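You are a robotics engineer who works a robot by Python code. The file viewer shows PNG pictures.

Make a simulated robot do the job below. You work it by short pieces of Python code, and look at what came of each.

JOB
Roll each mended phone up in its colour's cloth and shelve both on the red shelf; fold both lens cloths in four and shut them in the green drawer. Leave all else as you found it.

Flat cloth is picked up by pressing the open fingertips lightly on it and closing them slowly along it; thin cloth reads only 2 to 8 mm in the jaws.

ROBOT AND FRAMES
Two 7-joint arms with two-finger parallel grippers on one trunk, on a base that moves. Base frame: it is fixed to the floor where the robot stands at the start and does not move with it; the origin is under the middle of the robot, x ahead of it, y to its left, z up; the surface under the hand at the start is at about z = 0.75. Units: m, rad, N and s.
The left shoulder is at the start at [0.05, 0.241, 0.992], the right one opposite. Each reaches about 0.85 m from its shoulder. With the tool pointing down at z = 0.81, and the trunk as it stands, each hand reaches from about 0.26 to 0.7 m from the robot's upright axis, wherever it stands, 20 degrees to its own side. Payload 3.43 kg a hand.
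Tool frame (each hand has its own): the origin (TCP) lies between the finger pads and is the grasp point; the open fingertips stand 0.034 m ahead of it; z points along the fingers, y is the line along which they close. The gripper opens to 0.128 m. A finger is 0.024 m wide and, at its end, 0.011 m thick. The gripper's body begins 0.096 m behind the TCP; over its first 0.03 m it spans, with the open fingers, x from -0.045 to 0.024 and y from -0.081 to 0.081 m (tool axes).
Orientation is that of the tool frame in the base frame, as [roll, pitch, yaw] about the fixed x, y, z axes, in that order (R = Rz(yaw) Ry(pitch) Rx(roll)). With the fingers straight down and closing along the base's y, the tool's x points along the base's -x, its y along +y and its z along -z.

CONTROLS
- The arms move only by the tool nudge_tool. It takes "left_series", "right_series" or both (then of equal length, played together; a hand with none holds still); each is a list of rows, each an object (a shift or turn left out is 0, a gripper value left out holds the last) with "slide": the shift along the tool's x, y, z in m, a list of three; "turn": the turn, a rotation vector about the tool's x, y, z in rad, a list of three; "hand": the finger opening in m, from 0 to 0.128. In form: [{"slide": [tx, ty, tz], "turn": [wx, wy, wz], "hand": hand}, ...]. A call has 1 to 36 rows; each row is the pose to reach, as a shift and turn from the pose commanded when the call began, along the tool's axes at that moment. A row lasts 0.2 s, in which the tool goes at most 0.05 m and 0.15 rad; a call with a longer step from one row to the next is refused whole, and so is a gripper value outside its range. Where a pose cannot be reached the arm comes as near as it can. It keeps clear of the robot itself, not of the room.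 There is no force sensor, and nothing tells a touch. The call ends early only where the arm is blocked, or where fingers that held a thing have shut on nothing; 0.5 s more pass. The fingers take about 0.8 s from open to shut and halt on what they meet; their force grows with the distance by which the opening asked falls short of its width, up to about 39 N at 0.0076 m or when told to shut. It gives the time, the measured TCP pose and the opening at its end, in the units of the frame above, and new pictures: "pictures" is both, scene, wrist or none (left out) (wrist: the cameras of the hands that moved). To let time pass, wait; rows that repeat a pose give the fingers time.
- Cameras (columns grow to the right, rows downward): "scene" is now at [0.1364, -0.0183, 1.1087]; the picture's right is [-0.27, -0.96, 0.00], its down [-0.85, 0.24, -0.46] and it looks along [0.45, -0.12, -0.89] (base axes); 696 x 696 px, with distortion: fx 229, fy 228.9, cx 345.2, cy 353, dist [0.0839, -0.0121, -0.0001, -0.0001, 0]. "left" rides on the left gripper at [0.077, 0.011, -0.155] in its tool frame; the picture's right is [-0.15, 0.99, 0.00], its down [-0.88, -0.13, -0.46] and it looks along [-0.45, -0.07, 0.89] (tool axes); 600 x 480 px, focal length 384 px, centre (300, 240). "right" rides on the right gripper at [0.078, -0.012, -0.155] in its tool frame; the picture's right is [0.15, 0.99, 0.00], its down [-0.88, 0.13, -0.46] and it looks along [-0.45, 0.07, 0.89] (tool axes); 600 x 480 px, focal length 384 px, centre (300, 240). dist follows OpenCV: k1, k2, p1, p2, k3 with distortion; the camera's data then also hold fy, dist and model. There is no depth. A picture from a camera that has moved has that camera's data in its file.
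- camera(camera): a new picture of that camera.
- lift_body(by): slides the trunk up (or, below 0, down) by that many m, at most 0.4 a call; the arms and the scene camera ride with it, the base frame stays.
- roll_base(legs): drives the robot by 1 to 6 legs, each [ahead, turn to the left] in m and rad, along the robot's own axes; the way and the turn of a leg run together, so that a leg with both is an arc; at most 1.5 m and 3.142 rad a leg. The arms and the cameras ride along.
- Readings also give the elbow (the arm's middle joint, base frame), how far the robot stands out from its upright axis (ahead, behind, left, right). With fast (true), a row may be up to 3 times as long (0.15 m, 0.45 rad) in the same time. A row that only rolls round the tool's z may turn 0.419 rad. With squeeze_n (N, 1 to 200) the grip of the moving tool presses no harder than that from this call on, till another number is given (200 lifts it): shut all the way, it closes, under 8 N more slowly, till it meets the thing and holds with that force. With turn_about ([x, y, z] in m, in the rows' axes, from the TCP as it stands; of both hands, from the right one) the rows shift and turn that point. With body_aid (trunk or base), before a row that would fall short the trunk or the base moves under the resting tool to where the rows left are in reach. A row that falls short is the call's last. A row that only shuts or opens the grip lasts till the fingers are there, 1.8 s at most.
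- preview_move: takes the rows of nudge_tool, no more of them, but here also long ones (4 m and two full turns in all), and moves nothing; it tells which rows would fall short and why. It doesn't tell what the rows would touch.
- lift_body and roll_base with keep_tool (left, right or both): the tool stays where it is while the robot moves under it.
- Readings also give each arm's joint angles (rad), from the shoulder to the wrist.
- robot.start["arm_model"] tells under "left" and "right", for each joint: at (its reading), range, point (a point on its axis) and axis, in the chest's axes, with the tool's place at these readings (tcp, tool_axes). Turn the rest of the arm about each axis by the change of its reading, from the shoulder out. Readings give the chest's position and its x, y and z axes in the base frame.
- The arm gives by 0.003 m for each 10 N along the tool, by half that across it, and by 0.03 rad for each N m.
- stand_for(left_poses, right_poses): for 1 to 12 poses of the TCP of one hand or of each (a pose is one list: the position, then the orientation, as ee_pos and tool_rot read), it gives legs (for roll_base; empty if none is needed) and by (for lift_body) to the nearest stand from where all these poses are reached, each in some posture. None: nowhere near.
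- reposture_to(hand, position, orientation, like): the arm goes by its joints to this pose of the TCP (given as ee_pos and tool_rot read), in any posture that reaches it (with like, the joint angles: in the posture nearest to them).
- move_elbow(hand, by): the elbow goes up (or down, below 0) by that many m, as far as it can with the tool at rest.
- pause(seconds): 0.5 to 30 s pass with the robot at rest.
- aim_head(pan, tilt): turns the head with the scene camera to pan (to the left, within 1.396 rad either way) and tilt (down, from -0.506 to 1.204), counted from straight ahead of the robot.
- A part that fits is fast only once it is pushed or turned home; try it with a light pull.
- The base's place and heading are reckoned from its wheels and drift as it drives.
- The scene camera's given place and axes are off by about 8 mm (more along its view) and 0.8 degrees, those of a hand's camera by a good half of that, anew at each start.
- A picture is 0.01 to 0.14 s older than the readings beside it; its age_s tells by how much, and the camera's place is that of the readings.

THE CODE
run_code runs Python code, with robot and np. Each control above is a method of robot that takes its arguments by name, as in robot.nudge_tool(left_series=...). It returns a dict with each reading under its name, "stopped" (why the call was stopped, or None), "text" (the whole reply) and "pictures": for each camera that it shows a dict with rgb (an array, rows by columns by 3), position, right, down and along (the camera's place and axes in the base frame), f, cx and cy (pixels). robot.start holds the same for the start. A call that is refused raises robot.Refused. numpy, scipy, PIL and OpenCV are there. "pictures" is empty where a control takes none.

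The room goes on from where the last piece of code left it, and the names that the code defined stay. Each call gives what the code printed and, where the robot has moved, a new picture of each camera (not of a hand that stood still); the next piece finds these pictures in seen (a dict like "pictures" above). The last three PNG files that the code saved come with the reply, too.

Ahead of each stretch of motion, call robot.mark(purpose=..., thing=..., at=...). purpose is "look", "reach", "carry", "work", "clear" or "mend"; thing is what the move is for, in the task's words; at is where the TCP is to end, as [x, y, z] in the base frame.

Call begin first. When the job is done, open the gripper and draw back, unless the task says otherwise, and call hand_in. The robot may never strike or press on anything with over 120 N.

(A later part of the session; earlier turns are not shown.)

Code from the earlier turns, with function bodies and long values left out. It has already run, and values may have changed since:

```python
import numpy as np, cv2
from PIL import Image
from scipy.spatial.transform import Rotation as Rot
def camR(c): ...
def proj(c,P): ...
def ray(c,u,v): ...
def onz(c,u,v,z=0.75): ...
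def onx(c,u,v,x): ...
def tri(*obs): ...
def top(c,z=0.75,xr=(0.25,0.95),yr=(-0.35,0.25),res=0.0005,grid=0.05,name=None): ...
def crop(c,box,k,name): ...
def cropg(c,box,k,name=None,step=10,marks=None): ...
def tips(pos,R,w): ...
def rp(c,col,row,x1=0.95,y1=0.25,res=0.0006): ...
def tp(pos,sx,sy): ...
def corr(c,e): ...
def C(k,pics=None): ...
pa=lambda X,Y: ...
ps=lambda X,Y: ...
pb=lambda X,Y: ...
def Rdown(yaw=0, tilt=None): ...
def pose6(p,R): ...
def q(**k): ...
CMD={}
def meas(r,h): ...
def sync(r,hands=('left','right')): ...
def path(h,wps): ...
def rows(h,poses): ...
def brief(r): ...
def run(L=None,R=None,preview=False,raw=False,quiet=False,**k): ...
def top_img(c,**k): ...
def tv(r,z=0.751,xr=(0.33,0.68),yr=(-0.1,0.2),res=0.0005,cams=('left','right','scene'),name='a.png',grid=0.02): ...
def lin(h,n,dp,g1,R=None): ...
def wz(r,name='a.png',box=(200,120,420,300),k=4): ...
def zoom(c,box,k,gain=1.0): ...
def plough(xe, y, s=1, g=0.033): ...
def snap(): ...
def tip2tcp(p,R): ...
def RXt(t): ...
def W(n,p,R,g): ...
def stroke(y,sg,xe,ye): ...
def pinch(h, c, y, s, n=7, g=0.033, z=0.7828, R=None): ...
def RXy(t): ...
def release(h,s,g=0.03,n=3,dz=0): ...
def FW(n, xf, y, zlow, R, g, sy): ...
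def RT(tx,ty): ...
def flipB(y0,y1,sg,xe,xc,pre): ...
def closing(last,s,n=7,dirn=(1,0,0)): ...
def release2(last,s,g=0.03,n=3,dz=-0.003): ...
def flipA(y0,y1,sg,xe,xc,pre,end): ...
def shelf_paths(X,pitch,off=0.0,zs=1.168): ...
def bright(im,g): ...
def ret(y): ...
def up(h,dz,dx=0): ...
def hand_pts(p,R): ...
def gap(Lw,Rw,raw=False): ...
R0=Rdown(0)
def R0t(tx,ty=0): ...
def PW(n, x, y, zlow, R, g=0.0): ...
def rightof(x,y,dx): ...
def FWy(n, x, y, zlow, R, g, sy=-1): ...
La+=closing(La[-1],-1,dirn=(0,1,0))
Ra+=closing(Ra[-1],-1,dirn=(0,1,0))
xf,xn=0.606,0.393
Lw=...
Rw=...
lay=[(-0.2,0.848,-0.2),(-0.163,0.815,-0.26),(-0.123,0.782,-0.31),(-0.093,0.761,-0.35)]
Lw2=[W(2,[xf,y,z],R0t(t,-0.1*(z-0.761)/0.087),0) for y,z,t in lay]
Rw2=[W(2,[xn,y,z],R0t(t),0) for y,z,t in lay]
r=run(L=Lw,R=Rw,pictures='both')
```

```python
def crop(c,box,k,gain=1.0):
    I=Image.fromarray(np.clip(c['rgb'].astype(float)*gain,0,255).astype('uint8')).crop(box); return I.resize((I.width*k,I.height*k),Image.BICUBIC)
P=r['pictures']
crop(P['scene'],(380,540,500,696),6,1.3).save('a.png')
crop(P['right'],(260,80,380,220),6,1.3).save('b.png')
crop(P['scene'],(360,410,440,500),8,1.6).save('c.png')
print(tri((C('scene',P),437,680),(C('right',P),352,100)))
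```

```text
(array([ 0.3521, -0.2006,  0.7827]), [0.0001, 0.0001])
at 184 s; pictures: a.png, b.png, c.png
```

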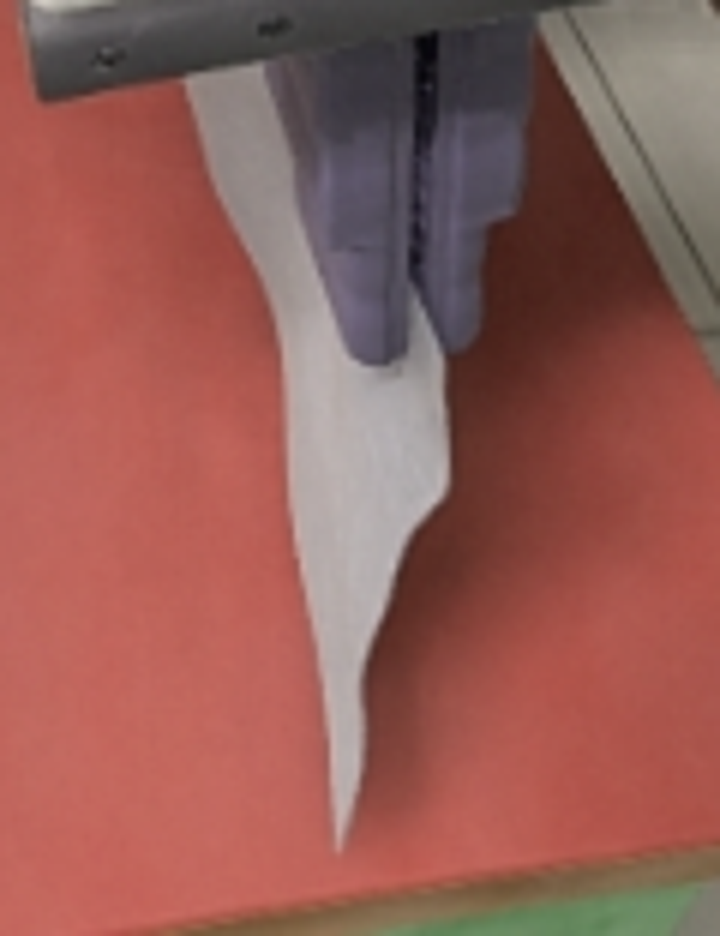

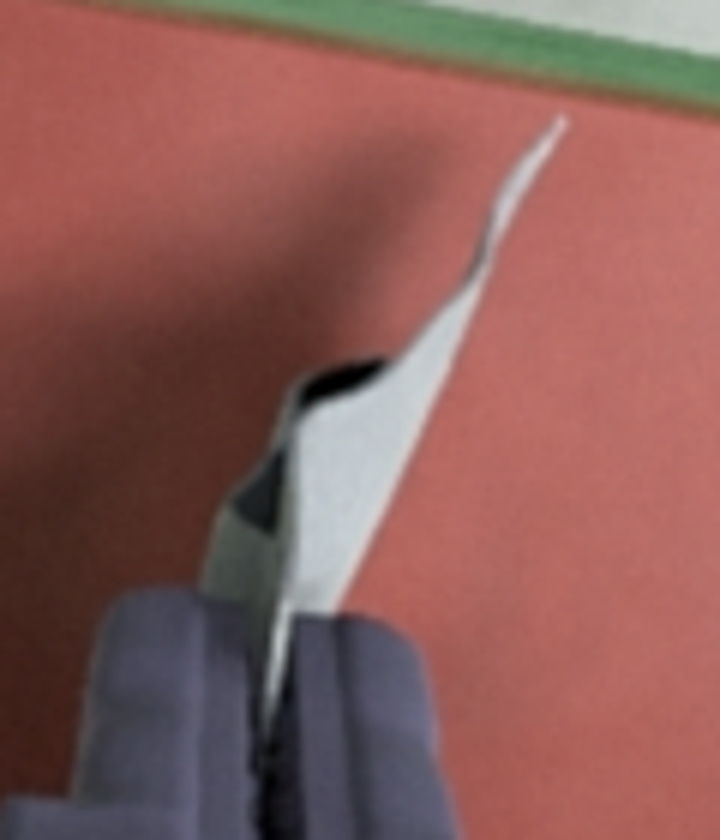

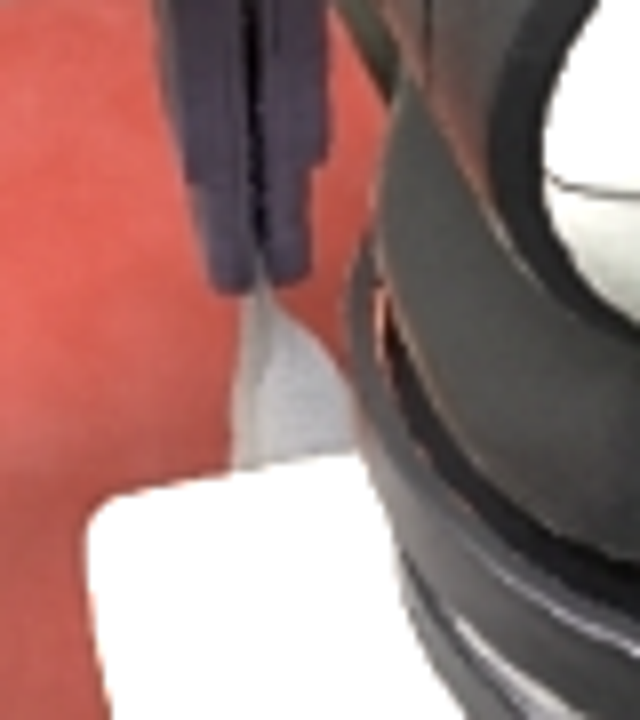

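```python
s=snap();P=s['pictures']
def ony(c,u,v,y):
    d=ray(c,u,v); return (c['position']+d*(y-c['position'][1])/d[1]).round(4)
cs=C('scene',P);cr=C('right',P);cl=C('left',P)
print(cs['position'],cr['position'],cl['position'])
for uv in [(437,681),(433,650),(428,620),(427,597),(416,574),(411,553),(389,467),(389,455)]:
    print(uv,[ony(cs,*uv,y) for y in(-0.195,-0.205,-0.215)])
for uv in [(298,165),(310,143),(324,140),(353,99)]:
    print('R',uv,[onz(cr,*uv,z).round(3) for z in(0.76,0.79,0.82,0.85,0.87)])
crop(P['left'],(220,0,380,230),4,1.8).save('a.png')
crop(P['right'],(260,80,380,220),7,1.5).save('b.png')
crop(P['scene'],(370,420,500,696),4,1.3).save('c.png')
```

```text
[ 0.2625 -0.0868  1.2428] [ 0.3238 -0.2006  1.0486] [ 0.504  -0.1791  1.0518]
(437, 681) [array([ 0.3472, -0.195 ,  0.8043]), array([ 0.355 , -0.205 ,  0.7638]), array([ 0.3629, -0.215 ,  0.7232])]
(433, 650) [array([ 0.3622, -0.195 ,  0.8236]), array([ 0.3714, -0.205 ,  0.7849]), array([ 0.3807, -0.215 ,  0.7461])]
(428, 620) [array([ 0.379 , -0.195 ,  0.8386]), array([ 0.3898, -0.205 ,  0.8013]), array([ 0.4005, -0.215 ,  0.7639])]
(427, 597) [array([ 0.3886, -0.195 ,  0.8629]), array([ 0.4002, -0.205 ,  0.8278]), array([ 0.4119, -0.215 ,  0.7927])]
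(416, 574) [array([ 0.4155, -0.195 ,  0.8447]), array([ 0.4296, -0.205 ,  0.8079]), array([ 0.4438, -0.215 ,  0.7711])]
(411, 553) [array([ 0.4343, -0.195 ,  0.8504]), array([ 0.4502, -0.205 ,  0.8141]), array([ 0.466 , -0.215 ,  0.7778])]
(389, 467) [array([ 0.5471, -0.195 ,  0.8726]), array([ 0.5734, -0.205 ,  0.8383]), array([ 0.5997, -0.215 ,  0.8041])]
(389, 455) [array([ 0.553 , -0.195 ,  0.8954]), array([ 0.5799, -0.205 ,  0.8633]), array([ 0.6068, -0.215 ,  0.8312])]
R (298, 165) [array([ 0.408, -0.231,  0.76 ]), array([ 0.399, -0.228,  0.79 ]), array([ 0.391, -0.225,  0.82 ]), array([ 0.382, -0.222,  0.85 ]), array([ 0.376, -0.219,  0.87 ])]
R (310, 143) [array([ 0.39 , -0.225,  0.76 ]), array([ 0.383, -0.222,  0.79 ]), array([ 0.376, -0.22 ,  0.82 ]), array([ 0.369, -0.217,  0.85 ]), array([ 0.365, -0.215,  0.87 ])]
R (324, 140) [array([ 0.386, -0.215,  0.76 ]), array([ 0.379, -0.213,  0.79 ]), array([ 0.373, -0.212,  0.82 ]), array([ 0.366, -0.21 ,  0.85 ]), array([ 0.362, -0.209,  0.87 ])]
R (353, 99) [array([ 0.354, -0.2  ,  0.76 ]), array([ 0.351, -0.2  ,  0.79 ]), array([ 0.348, -0.2  ,  0.82 ]), array([ 0.344, -0.2  ,  0.85 ]), array([ 0.342, -0.2  ,  0.87 ])]
at 186 s; pictures: a.png, b.png, c.png
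```

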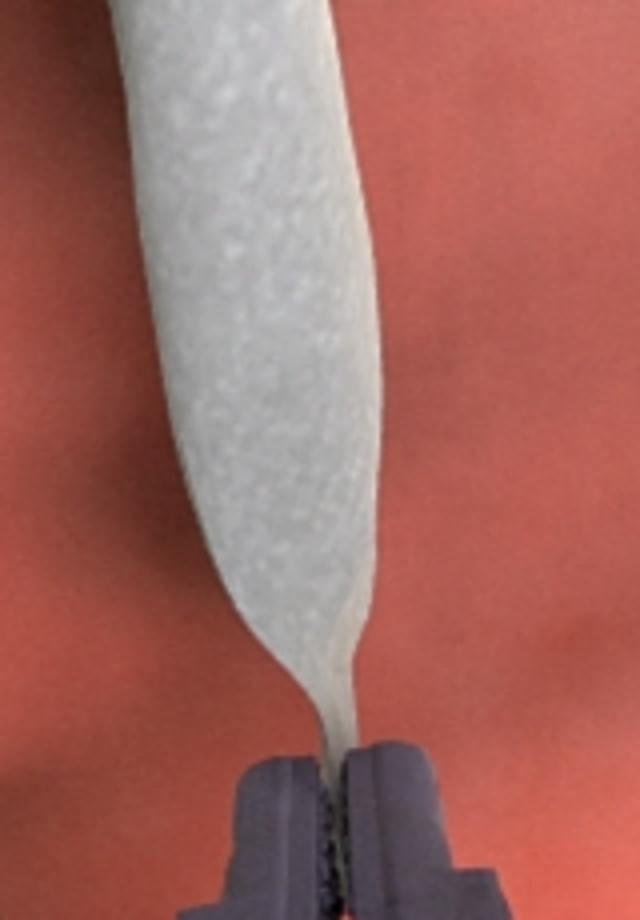

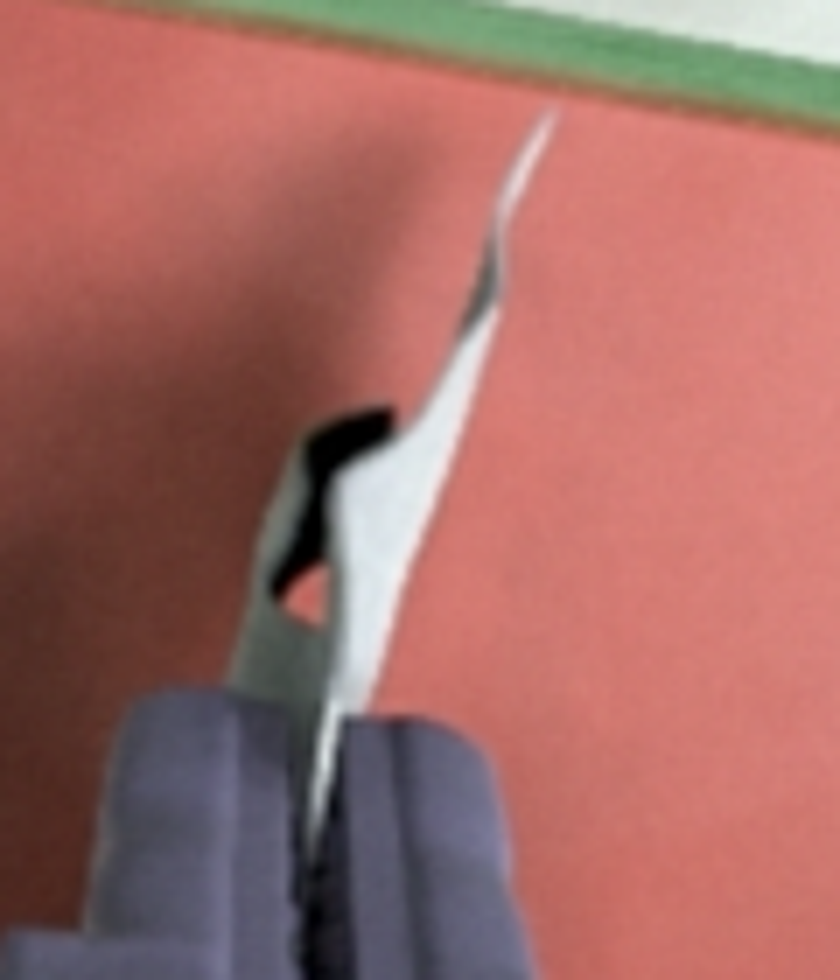

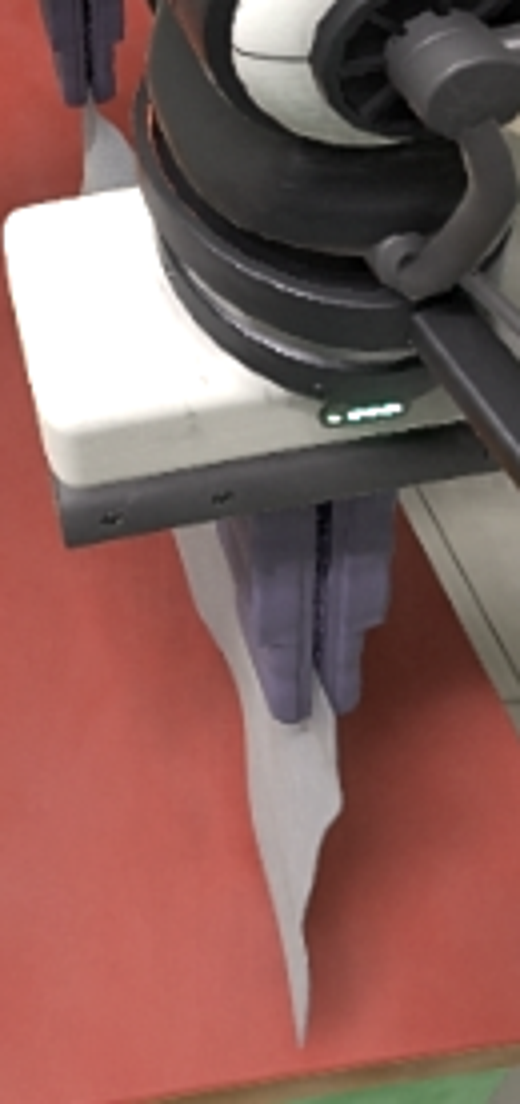

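```python
import time
ims=[]
for i in range(5):
    rr=robot.camera(camera='right'); ims.append(np.array(crop(rr['pictures']['right'],(280,85,370,200),4,1.5))); print(rr['text'][:120],rr.get('taken'))
    time.sleep(0.4)
Image.fromarray(np.hstack(ims)).save('a.png')
```

```text
taken 
taken 
taken 
taken 
taken
at 186 s; pictures: a.png
```

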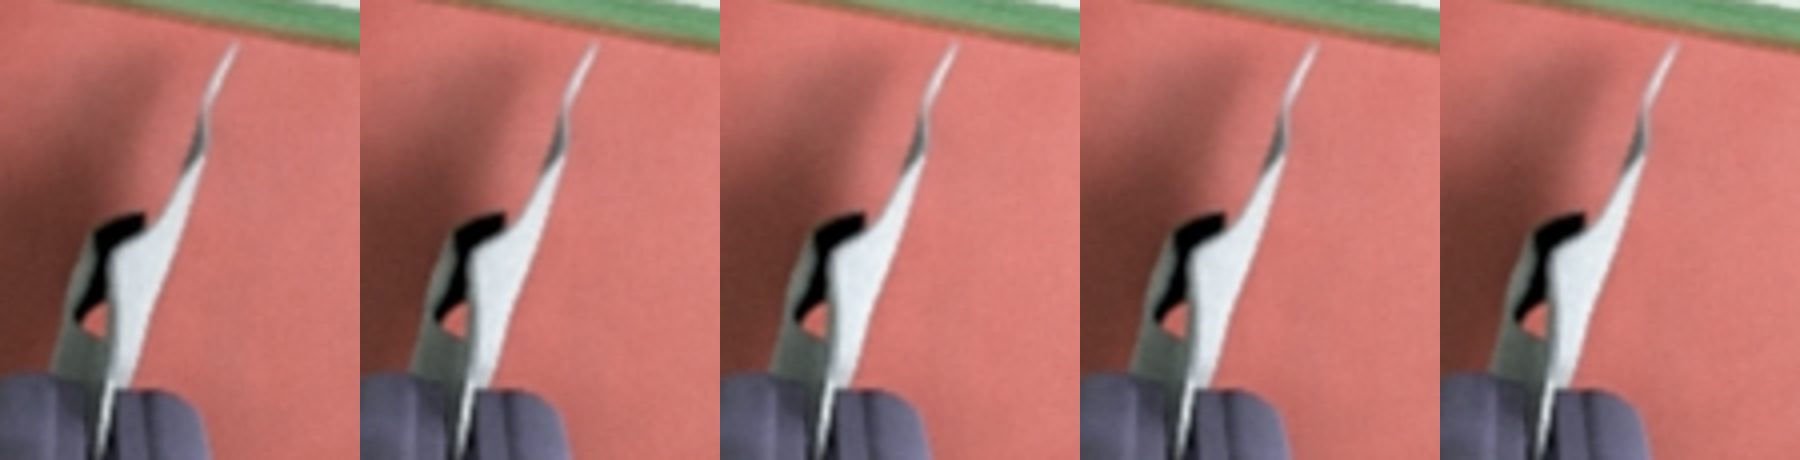

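```python
print(tri((cs,445.2,682),(cr,339.3,95.7)))
assert abs(CMD['left'][0][2]-0.9074)<2e-3
dx=[-0.04,0.0,-0.03,0.0,0.0]
Ls=[(CMD['left'][0]+np.array([d,0,0]),CMD['left'][1],0) for d in dx]
Rs_=[(CMD['right'][0]+np.array([d,0,0]),CMD['right'][1],0) for d in dx]
pv=run(L=Ls,R=Rs_,raw=True,preview=True)
if 'every row is in reach' in pv['text']:
    robot.mark(purpose="mend",thing="grey lens cloth: shake it out so the layers line up",at=[float(v) for v in CMD['left'][0]])
    r=run(L=Ls,R=Rs_,raw=True,pictures='both')
    P=r['pictures']
    Image.fromarray(np.hstack([zoom(P['right'],(260,60,400,220),5,1.4),zoom(P['scene'],(380,536,500,696),5,1.3)])).save('a.png')
```

```text
(array([ 0.3507, -0.2093,  0.7819]), [0.0005, 0.0005])
left 5 max step 0.04 0.0
right 5 max step 0.04 0.0
every row is in reach
left [ 0.6019 -0.2094  0.9058] w 0.0023 err mm [-0.   0.6 -1.6] rot [ 0.    -0.001 -0.002] q [1.852, -0.225, -1.852, 0.918, 1.958, -1.288, 1.096] elb [0.417, 0.081, 1.158]
right [ 0.3931 -0.209   0.9068] w 0.0021 err mm [ 0.1  0.9 -0.8] rot [0.    0.002 0.002] q [2.0, 0.592, -1.78, 2.231, -1.262, 1.539, -1.571] elb [0.375, -0.47, 1.188]
t 187.8 stopped None base [0.0785, -0.0727, 0.003] chest [0.0795, -0.0719, 1.0804]
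at 188 s; pictures: scene, a.png
```

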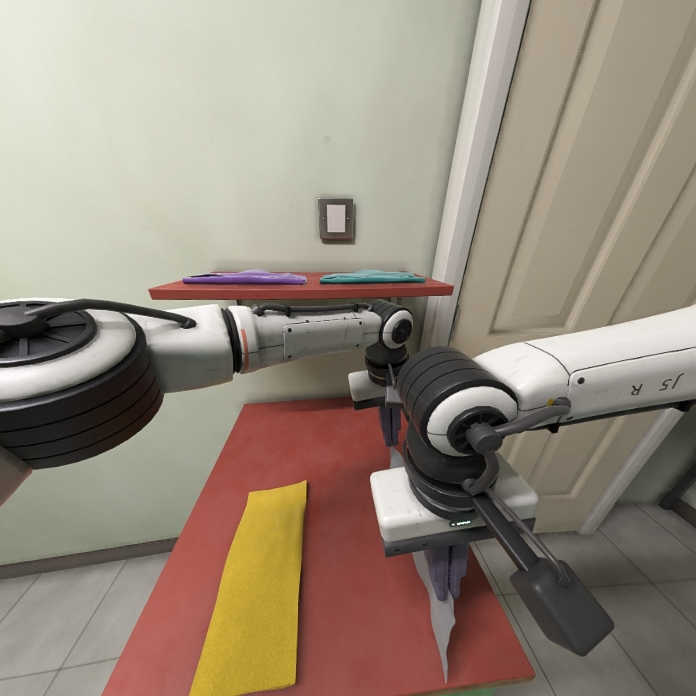

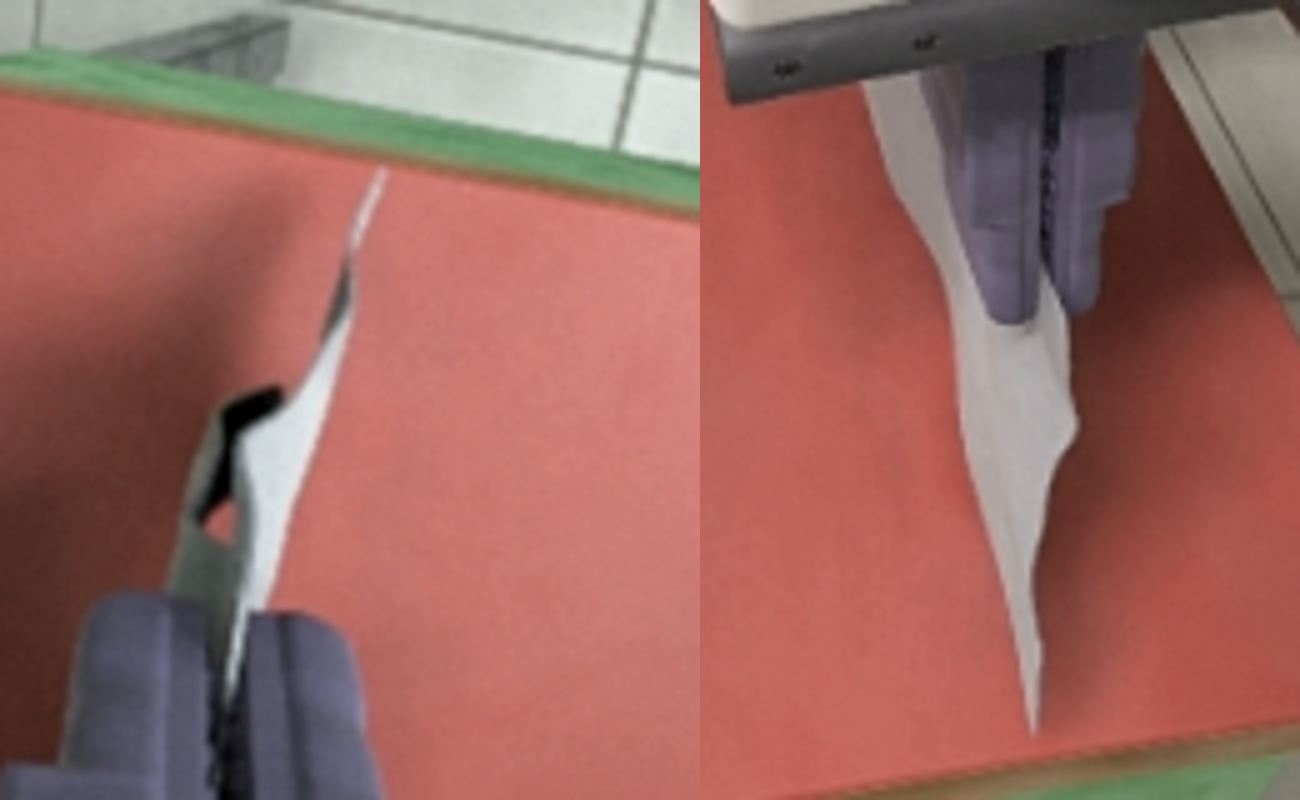

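```python
lay=[(0.006,-0.205,0.848,-0.2),(0.011,-0.168,0.815,-0.26),(0.012,-0.128,0.782,-0.31),(0.012,-0.098,0.761,-0.35)]
Lw2=[W(2,[xf+d,y,z],R0t(t,-0.1*(z-0.761)/0.087),0) for d,y,z,t in lay]
Rw2=[W(2,[xn+d,y,z],R0t(t),0) for d,y,z,t in lay]
Lw2+=[W(2,[xf+0.012,-0.094,0.7655],R0t(-0.35),0.026),W(1,[xf+0.012,-0.092,0.768],R0t(-0.35),0.026),W(3,[xf+0.006,-0.075,0.81],R0t(-0.25),0.03)]
Rw2+=[W(2,[xn+0.012,-0.094,0.7655],R0t(-0.35),0.026),W(1,[xn+0.012,-0.092,0.768],R0t(-0.35),0.026),W(3,[xn+0.006,-0.075,0.81],R0t(-0.25),0.03)]
print(gap(Lw2,Rw2))
pv=run(L=Lw2,R=Rw2,preview=True)
if 'every row is in reach' in pv['text']:
    robot.mark(purpose="mend",thing="grey lens cloth: lay the half-folded strip flat again",at=[float(v) for v in Lw2[3][1]])
    r=run(L=Lw2,R=Rw2,pictures='both')
    tv(r,z=0.752,xr=(0.32,0.68),yr=(-0.27,-0.02),res=0.0005,name='a.png')
```

```text
[0.045 0.047 0.052 0.056 0.059 0.063 0.065 0.067 0.067 0.067 0.067 0.067 0.067 0.067]
left 14 max step 0.0283 0.035
right 14 max step 0.0282 0.033
every row is in reach
left [ 0.6119 -0.0659  0.8418] w 0.0294 err mm [-0.1  0.7 -1.1] rot [-0.002 -0.002  0.006] q [1.745, 0.248, -1.883, 1.281, 1.963, -1.157, 0.939] elb [0.431, 0.227, 1.127]
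right [ 0.3989 -0.0665  0.8428] w 0.0302 err mm [-0.1  0.1 -0.1] rot [ 0.    -0.002 -0.002] q [1.822, 0.007, -1.81, 1.817, -1.333, 1.532, -1.395] elb [0.431, -0.296, 1.152]
t 191.3 stopped None base [0.0785, -0.0727, 0.003] chest [0.0795, -0.0721, 1.0797]
at 191 s; pictures: scene, right, left, a.png
```

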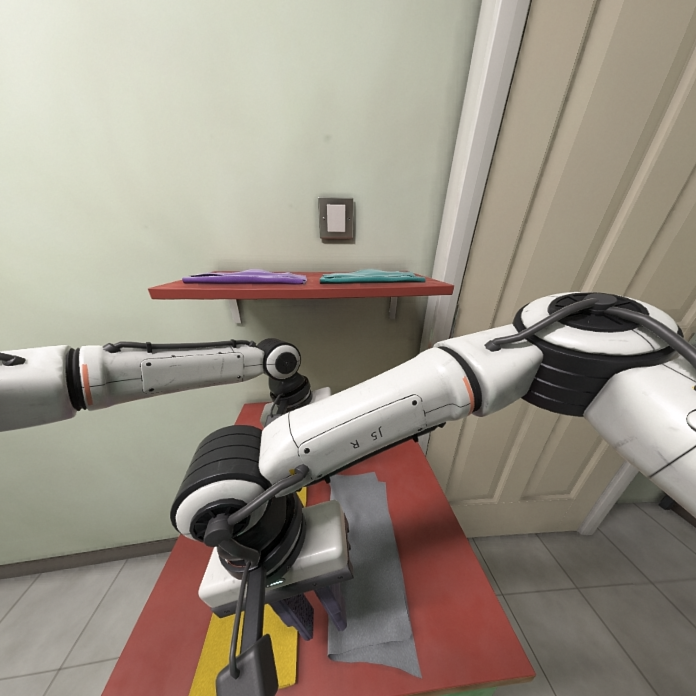

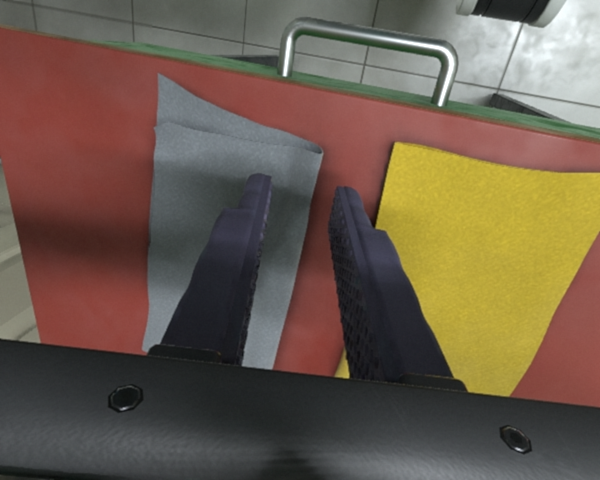

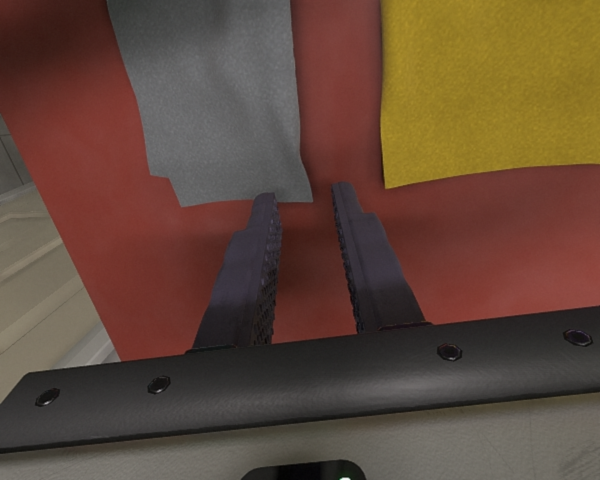

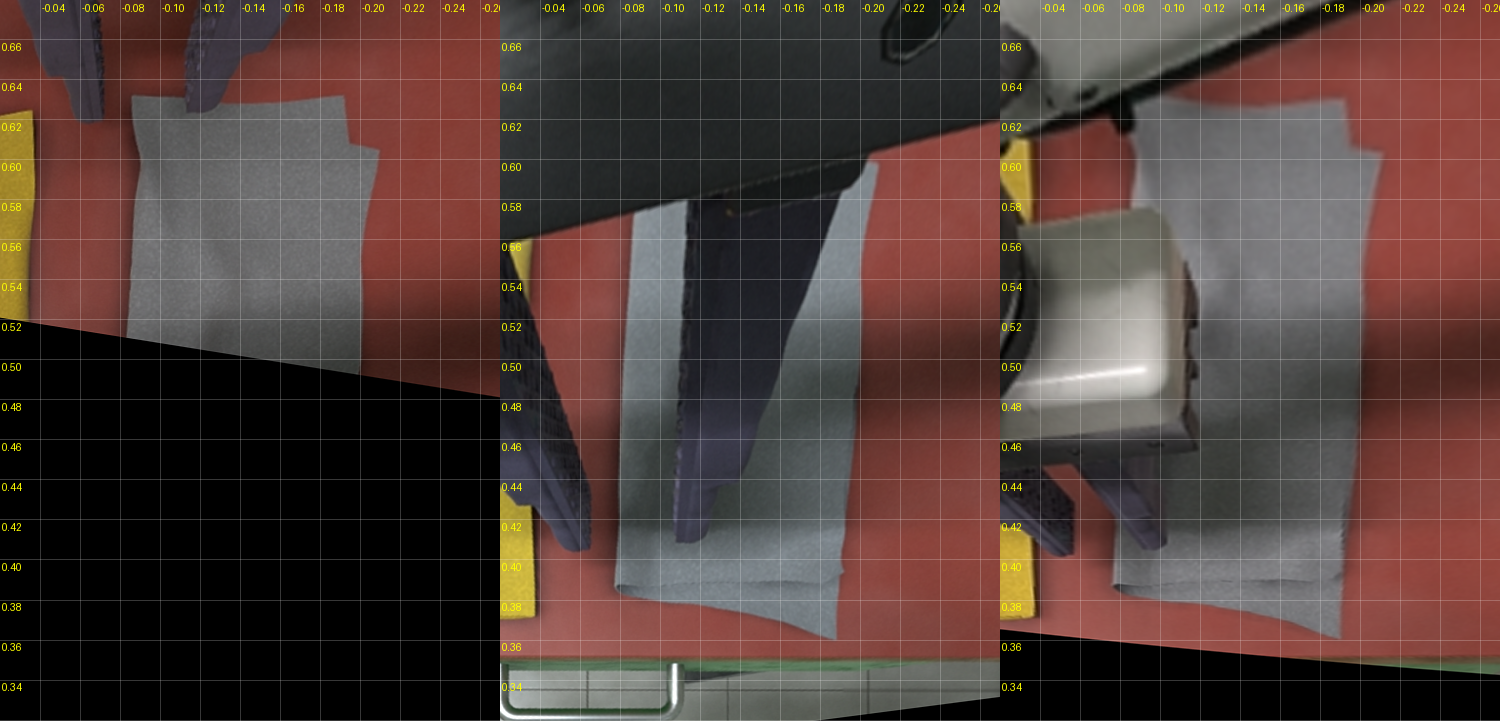

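```python
s=snap();P=s['pictures']
def stretch(im,lo=2,hi=98):
    g=im.astype(float).mean(2); m=(im.max(2).astype(int)-im.min(2))<30; m&=g>40
    a,b=np.percentile(g[m],[lo,hi]); return np.clip((im.astype(float)-a*0.9)/(b-a*0.9)*230,0,255).astype('uint8')
acc=np.mean([robot.camera(camera='left')['pictures']['left']['rgb'].astype(float) for i in range(8)],0).astype('uint8')
c=dict(C('left',P)); c['rgb']=stretch(acc)
A=top_img(c,z=0.7515,xr=(0.5,0.65),yr=(-0.23,-0.13),res=0.0002,grid=0.01)
acc=np.mean([robot.camera(camera='right')['pictures']['right']['rgb'].astype(float) for i in range(8)],0).astype('uint8')
c2=dict(C('right',P)); c2['rgb']=stretch(acc)
B=top_img(c2,z=0.7515,xr=(0.34,0.49),yr=(-0.23,-0.13),res=0.0002,grid=0.01)
Cc=top_img(c2,z=0.7515,xr=(0.5,0.65),yr=(-0.23,-0.13),res=0.0002,grid=0.01)
Image.fromarray(np.hstack([A,Cc,B])).save('a.png')
```

```text
Traceback (most recent call last):
  File "code84", line 12, in <module>
    Image.fromarray(np.hstack([A,Cc,B])).save('a.png')
                    ~~~~~~~~~^^^^^^^^^^
ValueError: all the input array dimensions except for the concatenation axis must match exactly, but along dimension 0, the array at index 0 has size 751 and the array at index 2 has size 750
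at 191 s; pictures: none, as the robot has not moved
```

```python
Image.fromarray(np.hstack([A[:750],Cc[:750],B[:750]])).save('a.png')
Image.fromarray(zoom(c,(90,0,330,230),4)).save('b.png')
```

```text
at 191 s; pictures: a.png, b.png
```

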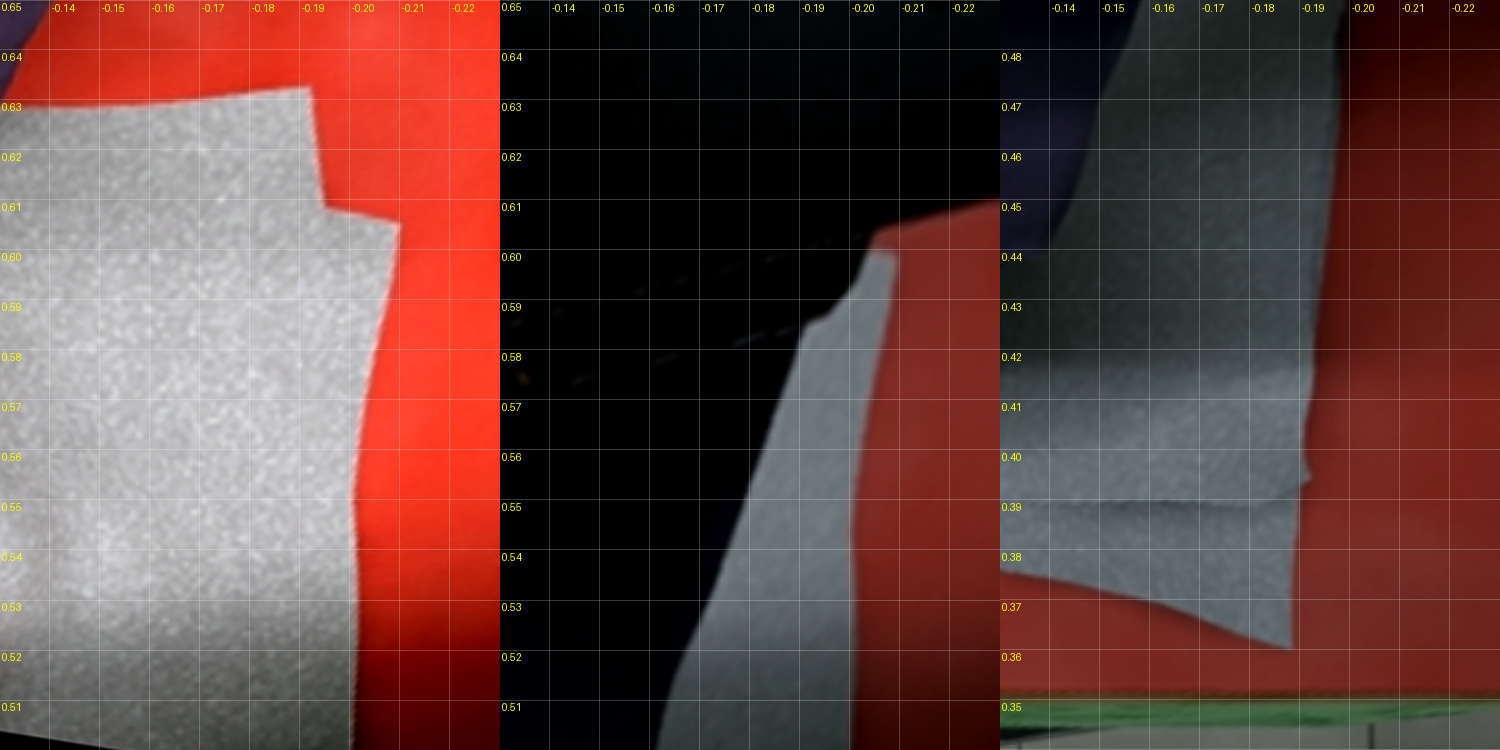

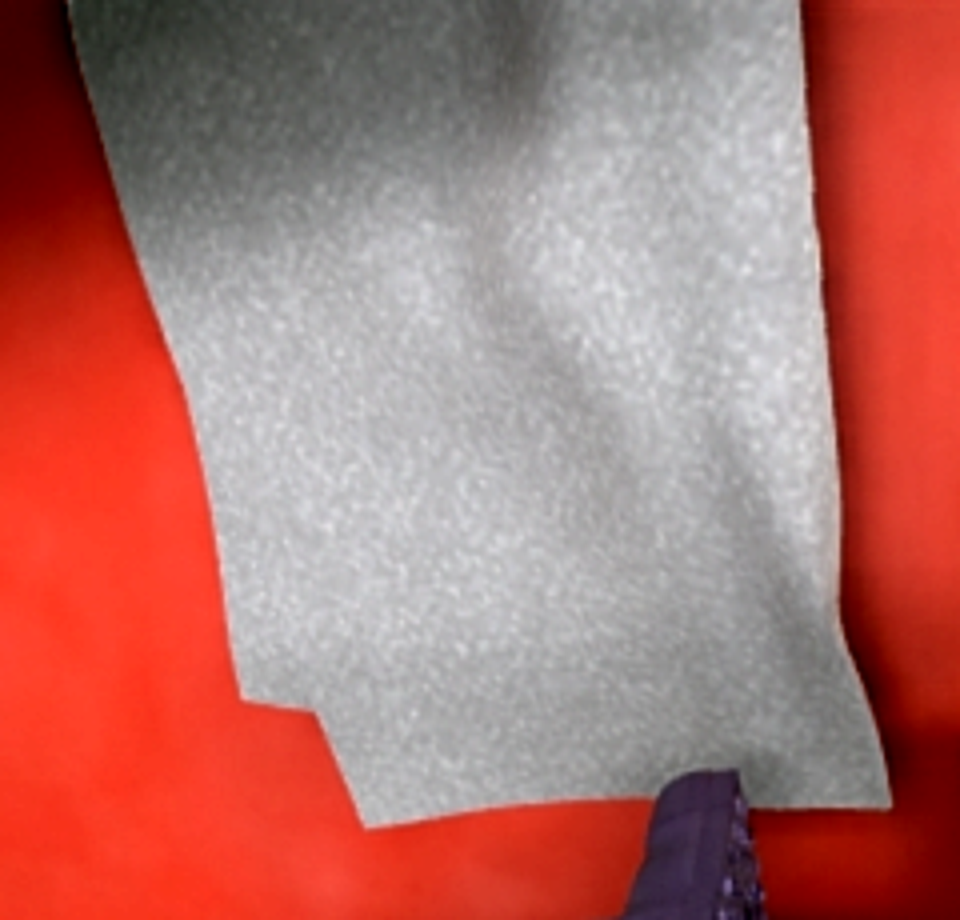

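```python
Rp=R0t(-0.13,0)
# left: +y finger's outer edge is the lowest part
def lowz(p,R,g): return min((p+R@np.array([sx*0.012,sy*(g/2+0.009),0.034]))[2] for sx in(-1,1) for sy in(-1,1))
pin=tip2tcp([0.597,-0.2105,0.7497],Rp); print('low',lowz(pin,Rp,0.0), 'ref one-layer contact', lowz(np.array([0,0,0.785]),R0,0))
Lw=[(4,[0.600,-0.17,0.822],R0t(-0.16),0.0),(3,pin+[0,0,0.012],Rp,0.0),(2,pin,Rp,0.0),(1,pin,Rp,0.0),(5,pin,Rp,0.0)]
Rw=[(4,[0.406,-0.145,0.825],R0t(-0.08),0.0),(3,[0.409,-0.174,0.797],R0,0.0),(3,[0.409,-0.174,0.7845],R0,0.0),(5,[0.383,-0.173,0.7845],R0,0.0)]
print(gap(Lw,Rw))
pv=run(L=Lw,R=Rw,preview=True)
if 'every row is in reach' in pv['text']:
    robot.mark(purpose="mend",thing="grey lens cloth: pin the lower layer and slide the top layer into line",at=[0.383,-0.173,0.7845])
    r=run(L=Lw,R=Rw,pictures='both')
    tv(r,z=0.752,xr=(0.32,0.68),yr=(-0.27,-0.02),res=0.0005,name='a.png')
```

```text
low 0.7485332927164228 ref one-layer contact 0.751
[0.061 0.056 0.051 0.048 0.045 0.043 0.043 0.043 0.043 0.043 0.044 0.048 0.053 0.059 0.067]
left 15 max step 0.0326 0.022
right 15 max step 0.0243 0.043
every row is in reach
left [ 0.597  -0.2063  0.7861] w 0.0 err mm [ 0.  -0.2  2.7] rot [-0.001 -0.002  0.   ] q [1.587, -0.298, -1.913, 0.726, 1.918, -1.246, 0.972] elb [0.42, 0.06, 1.079]
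right [ 0.3838 -0.172   0.7857] w 0.0 err mm [0.8 1.  1.2] rot [-0.004 -0.007  0.001] q [1.723, 0.539, -1.948, 2.262, -1.665, 1.262, -1.428] elb [0.403, -0.456, 1.115]
t 194.8 stopped None base [0.0785, -0.0727, 0.003] chest [0.0788, -0.0718, 1.0806]
at 195 s; pictures: scene, right, left, a.png
```

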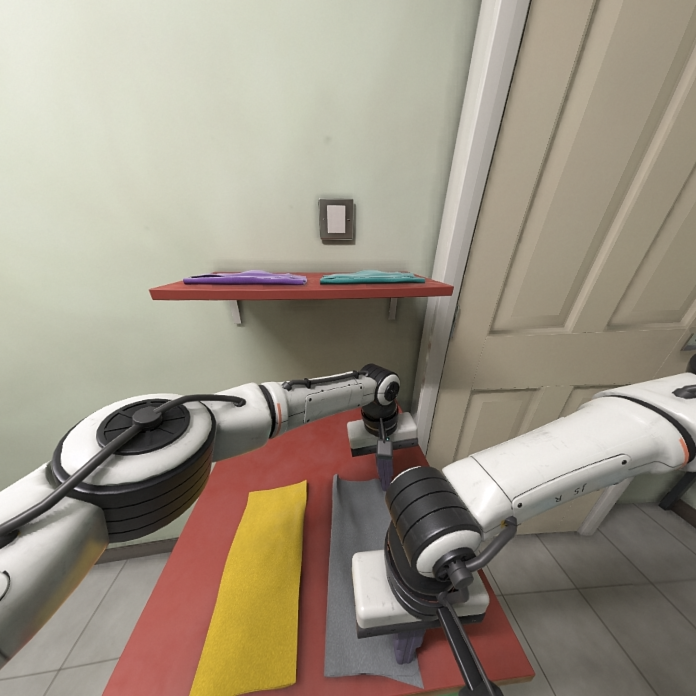

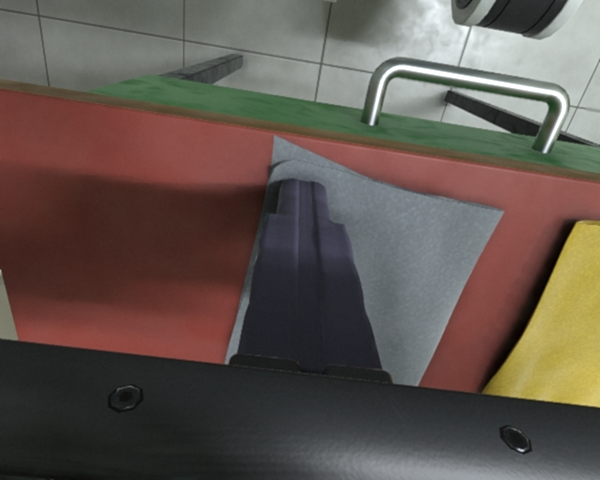

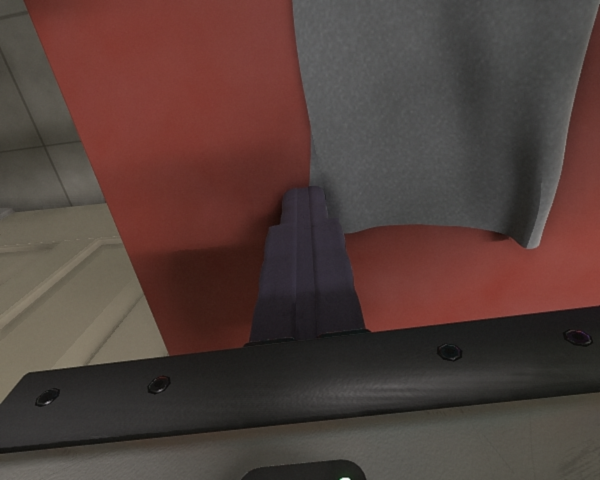

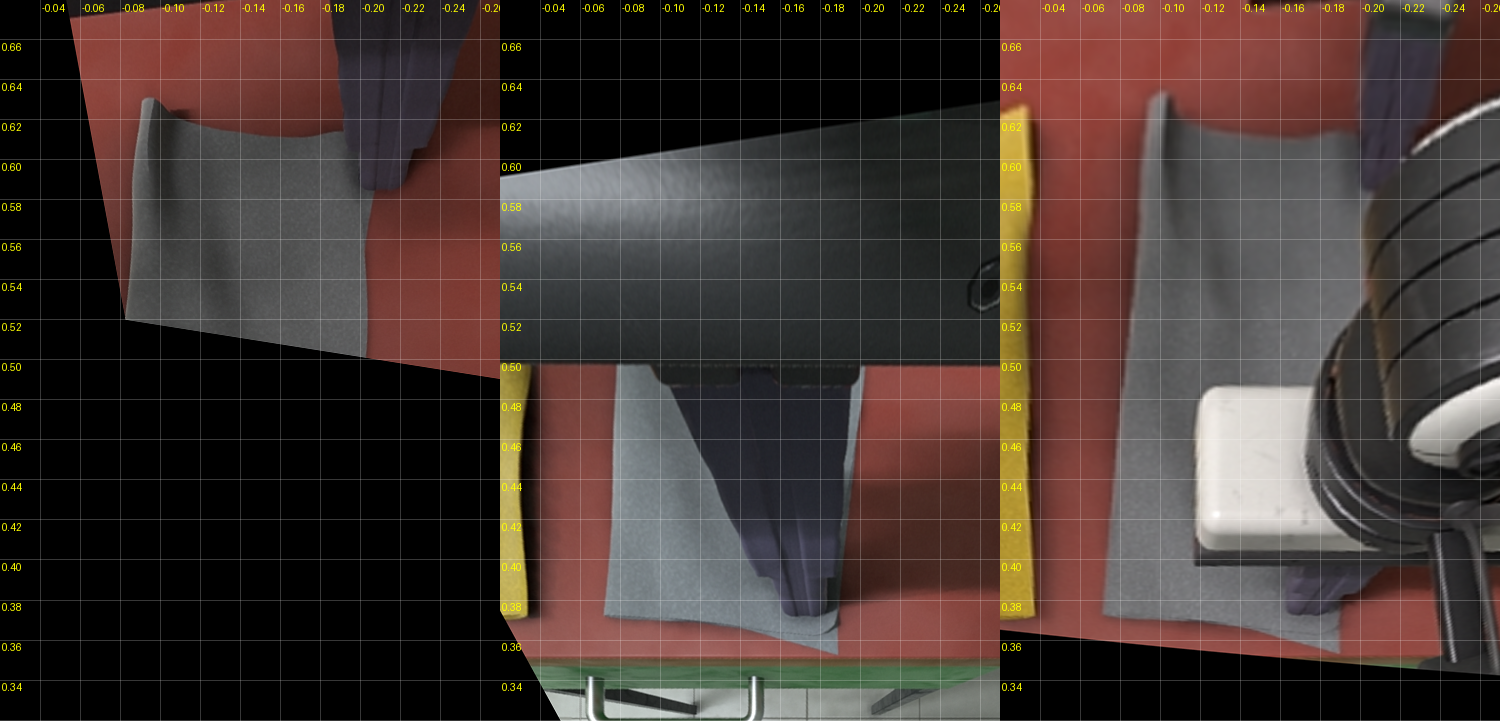

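```python
am=robot.start['arm_model']
for h in('left','right'):
    print(h,[ (np.round(j['range'],2).tolist()) for j in am[h]['joints']] if 'joints' in am[h] else am[h])
print(r['text'])
def test(bx,Lp,Rp_):
    d=np.array([0.0785-bx,0,0])
    t=robot.stand_for(left_poses=[pose6(tip2tcp(np.array(p)+d,R),R) for p,R in Lp],right_poses=[pose6(tip2tcp(np.array(p)+d,R),R) for p,R in Rp_])['text']
    return t
for bx in(-0.09,-0.12,-0.15):
    for nm,yc in(('yellow',0.025),('grey',-0.14)):
        print(bx,nm,test(bx,[([0.495,yc+0.04,0.753],RT(-0.26,0)),([0.47,yc+0.04,0.87],RT(-0.26,0))],[([0.495,yc-0.04,0.753],RT(0.26,0)),([0.47,yc-0.04,0.87],RT(0.26,0))]))
    for nm,yc in(('dr yellow',0.005),('dr grey',-0.145)):
        print(bx,nm,test(bx,[([0.195,yc+0.04,0.65],RT(-0.26,-0.2))],[([0.195,yc-0.04,0.65],RT(0.26,-0.2))]))
```

```text
left {'at': [1.84813, 0.3475, -1.68808, 0.98279, 1.79961, -1.69768, 0.636], 'range': [[-1.15192, 2.96706], [-0.40143, 2.56563], [-2.56563, 2.56563], [0.03491, 2.51327], [-2.86234, 2.86234], [-2.00713, 2.00713], [-3.00197, 3.00197]], 'point': [[0.05, 0.1768, 0.0], [0.05, 0.2412, 0.0], [0.1341, 0.2728, 0.0239], [0.3375, 0.328, 0.0794], [0.4253, 0.2876, 0.096], [0.5882, 0.1677, 0.1217], [0.5882, 0.1677, 0.0667]], 'axis': [[0.0, -1.0, 0.0], [-0.2738, 0.0, 0.9618], [-0.9043, -0.3405, -0.2574], [0.2335, 0.1101, -0.9661], [-0.7989, 0.5881, -0.1261], [-0.5928, -0.8054, -0.0002], [0.0003, -0.0004, 1.0]], 'slides': [False, False, False, False, False, False, False], 'tcp': [0.5882, 0.1678, -0.1143], 'tool_axes': [[-1.0, -0.0016, 0.0003], [-0.0016, 1.0, 0.0004], [-0.0003, 0.0004, -1.0]]}
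right {'at': [1.94691, 0.7004, -1.76575, 1.33256, -1.30481, 1.68808, -2.52287], 'range': [[-1.15192, 2.96706], [-0.40143, 2.56563], [-2.56563, 2.56563], [0.03491, 2.51327], [-2.86234, 2.86234], [-2.00713, 2.00713], [-3.00197, 3.00197]], 'point': [[0.05, -0.1767, 0.0], [0.05, -0.2411, 0.0], [0.1161, -0.3011, 0.0261], [0.2836, -0.426, 0.0881], [0.372, -0.3867, 0.1045], [0.5369, -0.269, 0.1283], [0.5369, -0.269, 0.0733]], 'axis': [[0.0, -1.0, 0.0], [0.3672, 0.0, -0.9301], [0.7111, -0.6446, 0.2808], [-0.2441, 0.1481, 0.9584], [0.8085, 0.5768, 0.1168], [-0.5808, 0.814, 0.0006], [-0.0006, 0.0003, -1.0]], 'slides': [False, False, False, False, False, False, False], 'tcp': [0.5368, -0.2689, -0.1077], 'tool_axes': [[-1.0, -0.001, 0.0006], [-0.001, 1.0, 0.0003], [-0.0006, 0.0003, -1.0]]}
time: 194.8
left_ee_pos: [0.597, -0.2063, 0.7861]
left_tool_rot: [-3.011, 0.002, 3.142]
left_grip_width: 0.0
left_joint angles: [1.587, -0.298, -1.913, 0.726, 1.918, -1.246, 0.972]
left_elbow: [0.42, 0.06, 1.079]
right_ee_pos: [0.3838, -0.172, 0.7857]
right_tool_rot: [-3.138, 0.007, -3.141]
right_grip_width: 0.0
right_joint angles: [1.723, 0.539, -1.948, 2.262, -1.665, 1.262, -1.428]
right_elbow: [0.403, -0.456, 1.115]
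left joints allow a turn about the tool's z of: [4.014, -1.222]
right joints allow a turn about the tool's z of: [4.363, -1.571]
trunk travel left (down, up): [-0.251, 0.15]
robot x, y, heading: [0.0785, -0.0727, 0.003]
stands out: [0.56, 0.28, 0.3, 0.45]
chest position: [0.0788, -0.0718, 1.0806]
chest axes: [[1.0, 0.0005, 0.0009], [-0.0004, 1.0, -0.0003], [-0.0009, 0.0003, 1.0]]
head pan, tilt: [-0.099, 0.452]
-0.09 yellow legs: [[0.0, 0.927], [0.75, 0.0], [0.0, -1.974]]
by: -0.1
-0.09 grey legs: [[0.075, 0.0], [0.0, 0.262]]
by: 0.0
-0.09 dr yellow legs: []
by: 0.0
-0.09 dr grey legs: []
by: 0.0
-0.12 yellow legs: None
by: None
-0.12 grey legs: None
by: None
-0.12 dr yellow legs: []
by: 0.0
-0.12 dr grey legs: []
by: 0.0
-0.15 yellow legs: [[0.075, 0.0]]
by: -0.1
-0.15 grey legs: None
by: None
-0.15 dr yellow legs: []
by: 0.0
-0.15 dr grey legs: []
by: 0.0
at 195 s; pictures: scene
```

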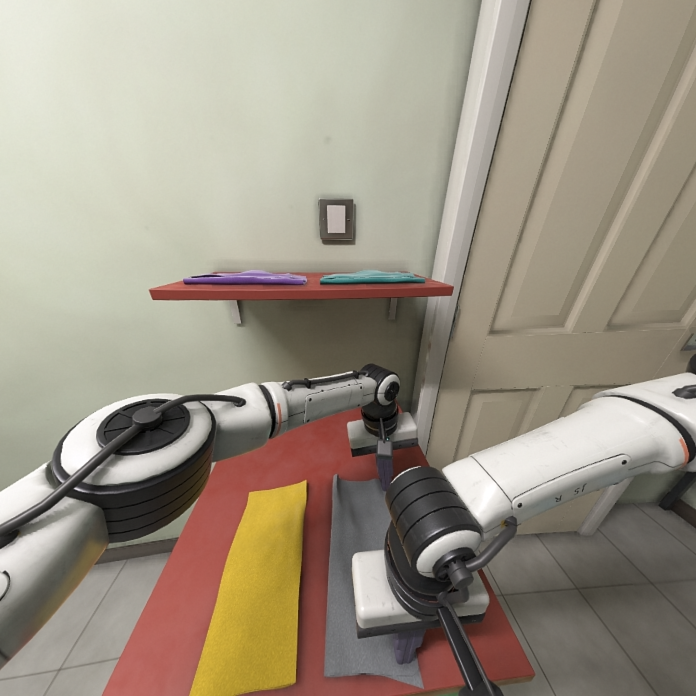

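```python
def RY(yaw,tx,ty=0): return Rot.from_rotvec([tx,0,0]).as_matrix()@Rdown(yaw,[0,ty,0])
T=0.26
ya=-np.pi/2-0.06
Lw=[W(2,[0.597,-0.203,0.775],R0t(-0.15),0.0),W(4,[0.59,-0.12,0.815],RY(-0.35,-0.24),0.015),W(4,[0.55,-0.075,0.815],RY(-0.9,-0.28),0.03),W(4,[0.505,-0.088,0.80],RY(-1.45,-T),0.036),W(2,[0.497,-0.096,0.79],RY(ya,-T),0.036)]
Rw=[W(2,[0.385,-0.175,0.775],R0,0.0),W(4,[0.40,-0.19,0.81],RY(-0.35,0.1),0.015),W(4,[0.44,-0.195,0.81],RY(-0.9,0.24),0.03),W(4,[0.482,-0.182,0.80],RY(-1.45,T),0.036),W(2,[0.489,-0.177,0.79],RY(ya,T),0.036)]
print(gap(Lw,Rw))
# rest of the fold, to test reach
Lt=[W(3,[0.497,-0.096,0.753],RY(ya,-T),0.0),W(5,[0.52,-0.096,0.875],RY(-np.pi/2,-T),0.0),W(7,[0.41,-0.096,0.765],RY(-np.pi/2,-T,-0.33),0.0)]
Rt=[W(3,[0.489,-0.177,0.753],RY(ya,T),0.0),W(5,[0.52,-0.177,0.875],RY(-np.pi/2,T),0.0),W(7,[0.41,-0.177,0.765],RY(-np.pi/2,T,-0.33),0.0)]
print(gap(Lw+Lt,Rw+Rt)[16:])
pv=run(L=Lw+Lt,R=Rw+Rt,preview=True)
```

```text
[0.067 0.065 0.058 0.046 0.041 0.071 0.049 0.06  0.06  0.047 0.051 0.037 0.039 0.043 0.04  0.034]
[0.034 0.034 0.034 0.034 0.034 0.034 0.034 0.034 0.033 0.032 0.031 0.029 0.028 0.026 0.024]
left 31 max step 0.0455 0.138
right 31 max step 0.0459 0.142
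right hand would fall short: row 31 (row 31: joint 4 at its end (1 is at the shoulder); short by 0.018 m and 0.017 rad; the last pose is in reach with the trunk moved by 0.05 m; with body_aid the robot looks for a place from which the rows are in reach)
at 195 s; pictures: scene
```

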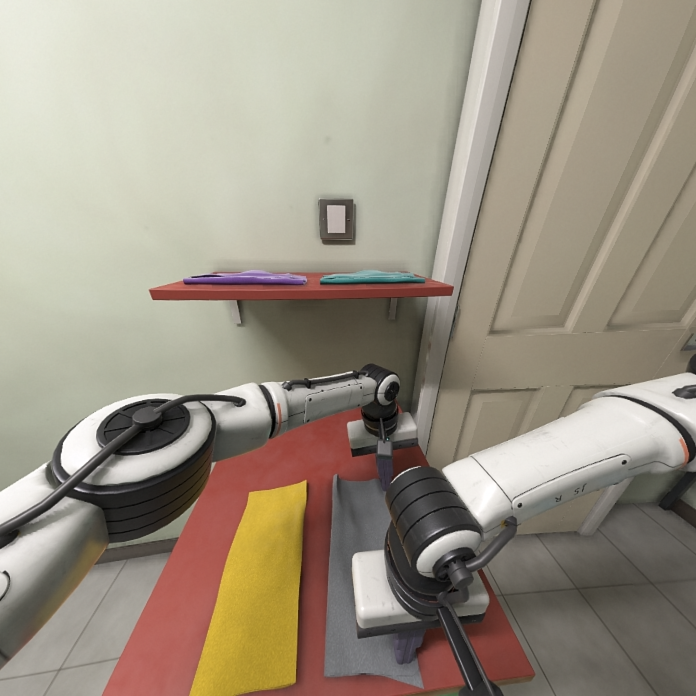

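```python
robot.mark(purpose="reach",thing="grey lens cloth: middle of the half-folded strip, for the second fold",at=[float(v) for v in Lw[-1][1]])
r=run(L=Lw,R=Rw,pictures='none')
keep={h:[CMD[h][0].copy(),CMD[h][1].copy()] for h in CMD}
r=robot.roll_base(legs=[[-0.09,0.0]],keep_tool='both'); print(r['stopped']); brief(r); sync(r)
s=snap()
tv(s,z=0.752,xr=(0.32,0.68),yr=(-0.27,-0.02),res=0.0005,name='a.png')
Image.fromarray(np.hstack([s['pictures']['left']['rgb'],s['pictures']['right']['rgb']])).save('b.png')
```

```text
left [ 0.4967 -0.0876  0.8215] w 0.0359 err mm [-0.3 -0.3 -1.4] rot [-0.003 -0.003 -0.005] q [1.705, 0.353, -1.822, 1.773, 1.705, -1.087, -0.26] elb [0.425, 0.258, 1.115]
right [ 0.4887 -0.1856  0.8223] w 0.0359 err mm [-0.3  0.1 -0.6] rot [0.003 0.001 0.003] q [1.742, 0.763, -1.873, 1.986, -1.424, 1.11, -0.347] elb [0.365, -0.513, 1.114]
t 198.5 stopped None base [0.0784, -0.0727, 0.003] chest [0.0795, -0.072, 1.0795]
None
left [ 0.4964 -0.0861  0.8225] w 0.0359 err mm [-0.6  1.2 -0.4] rot [-0.003 -0.001 -0.   ] q [1.644, 0.253, -1.78, 1.367, 1.808, -1.168, -0.572] elb [0.343, 0.229, 1.099]
right [ 0.4887 -0.1845  0.8232] w 0.0359 err mm [-0.3  1.2  0.3] rot [0.005 0.001 0.005] q [1.688, 0.614, -1.831, 1.59, -1.311, 1.166, -0.609] elb [0.303, -0.475, 1.107]
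t 200.8 stopped None base [-0.0081, -0.0706, 0.0] chest [-0.0113, -0.0719, 1.0812]
at 201 s; pictures: scene, right, left, a.png, b.png
```

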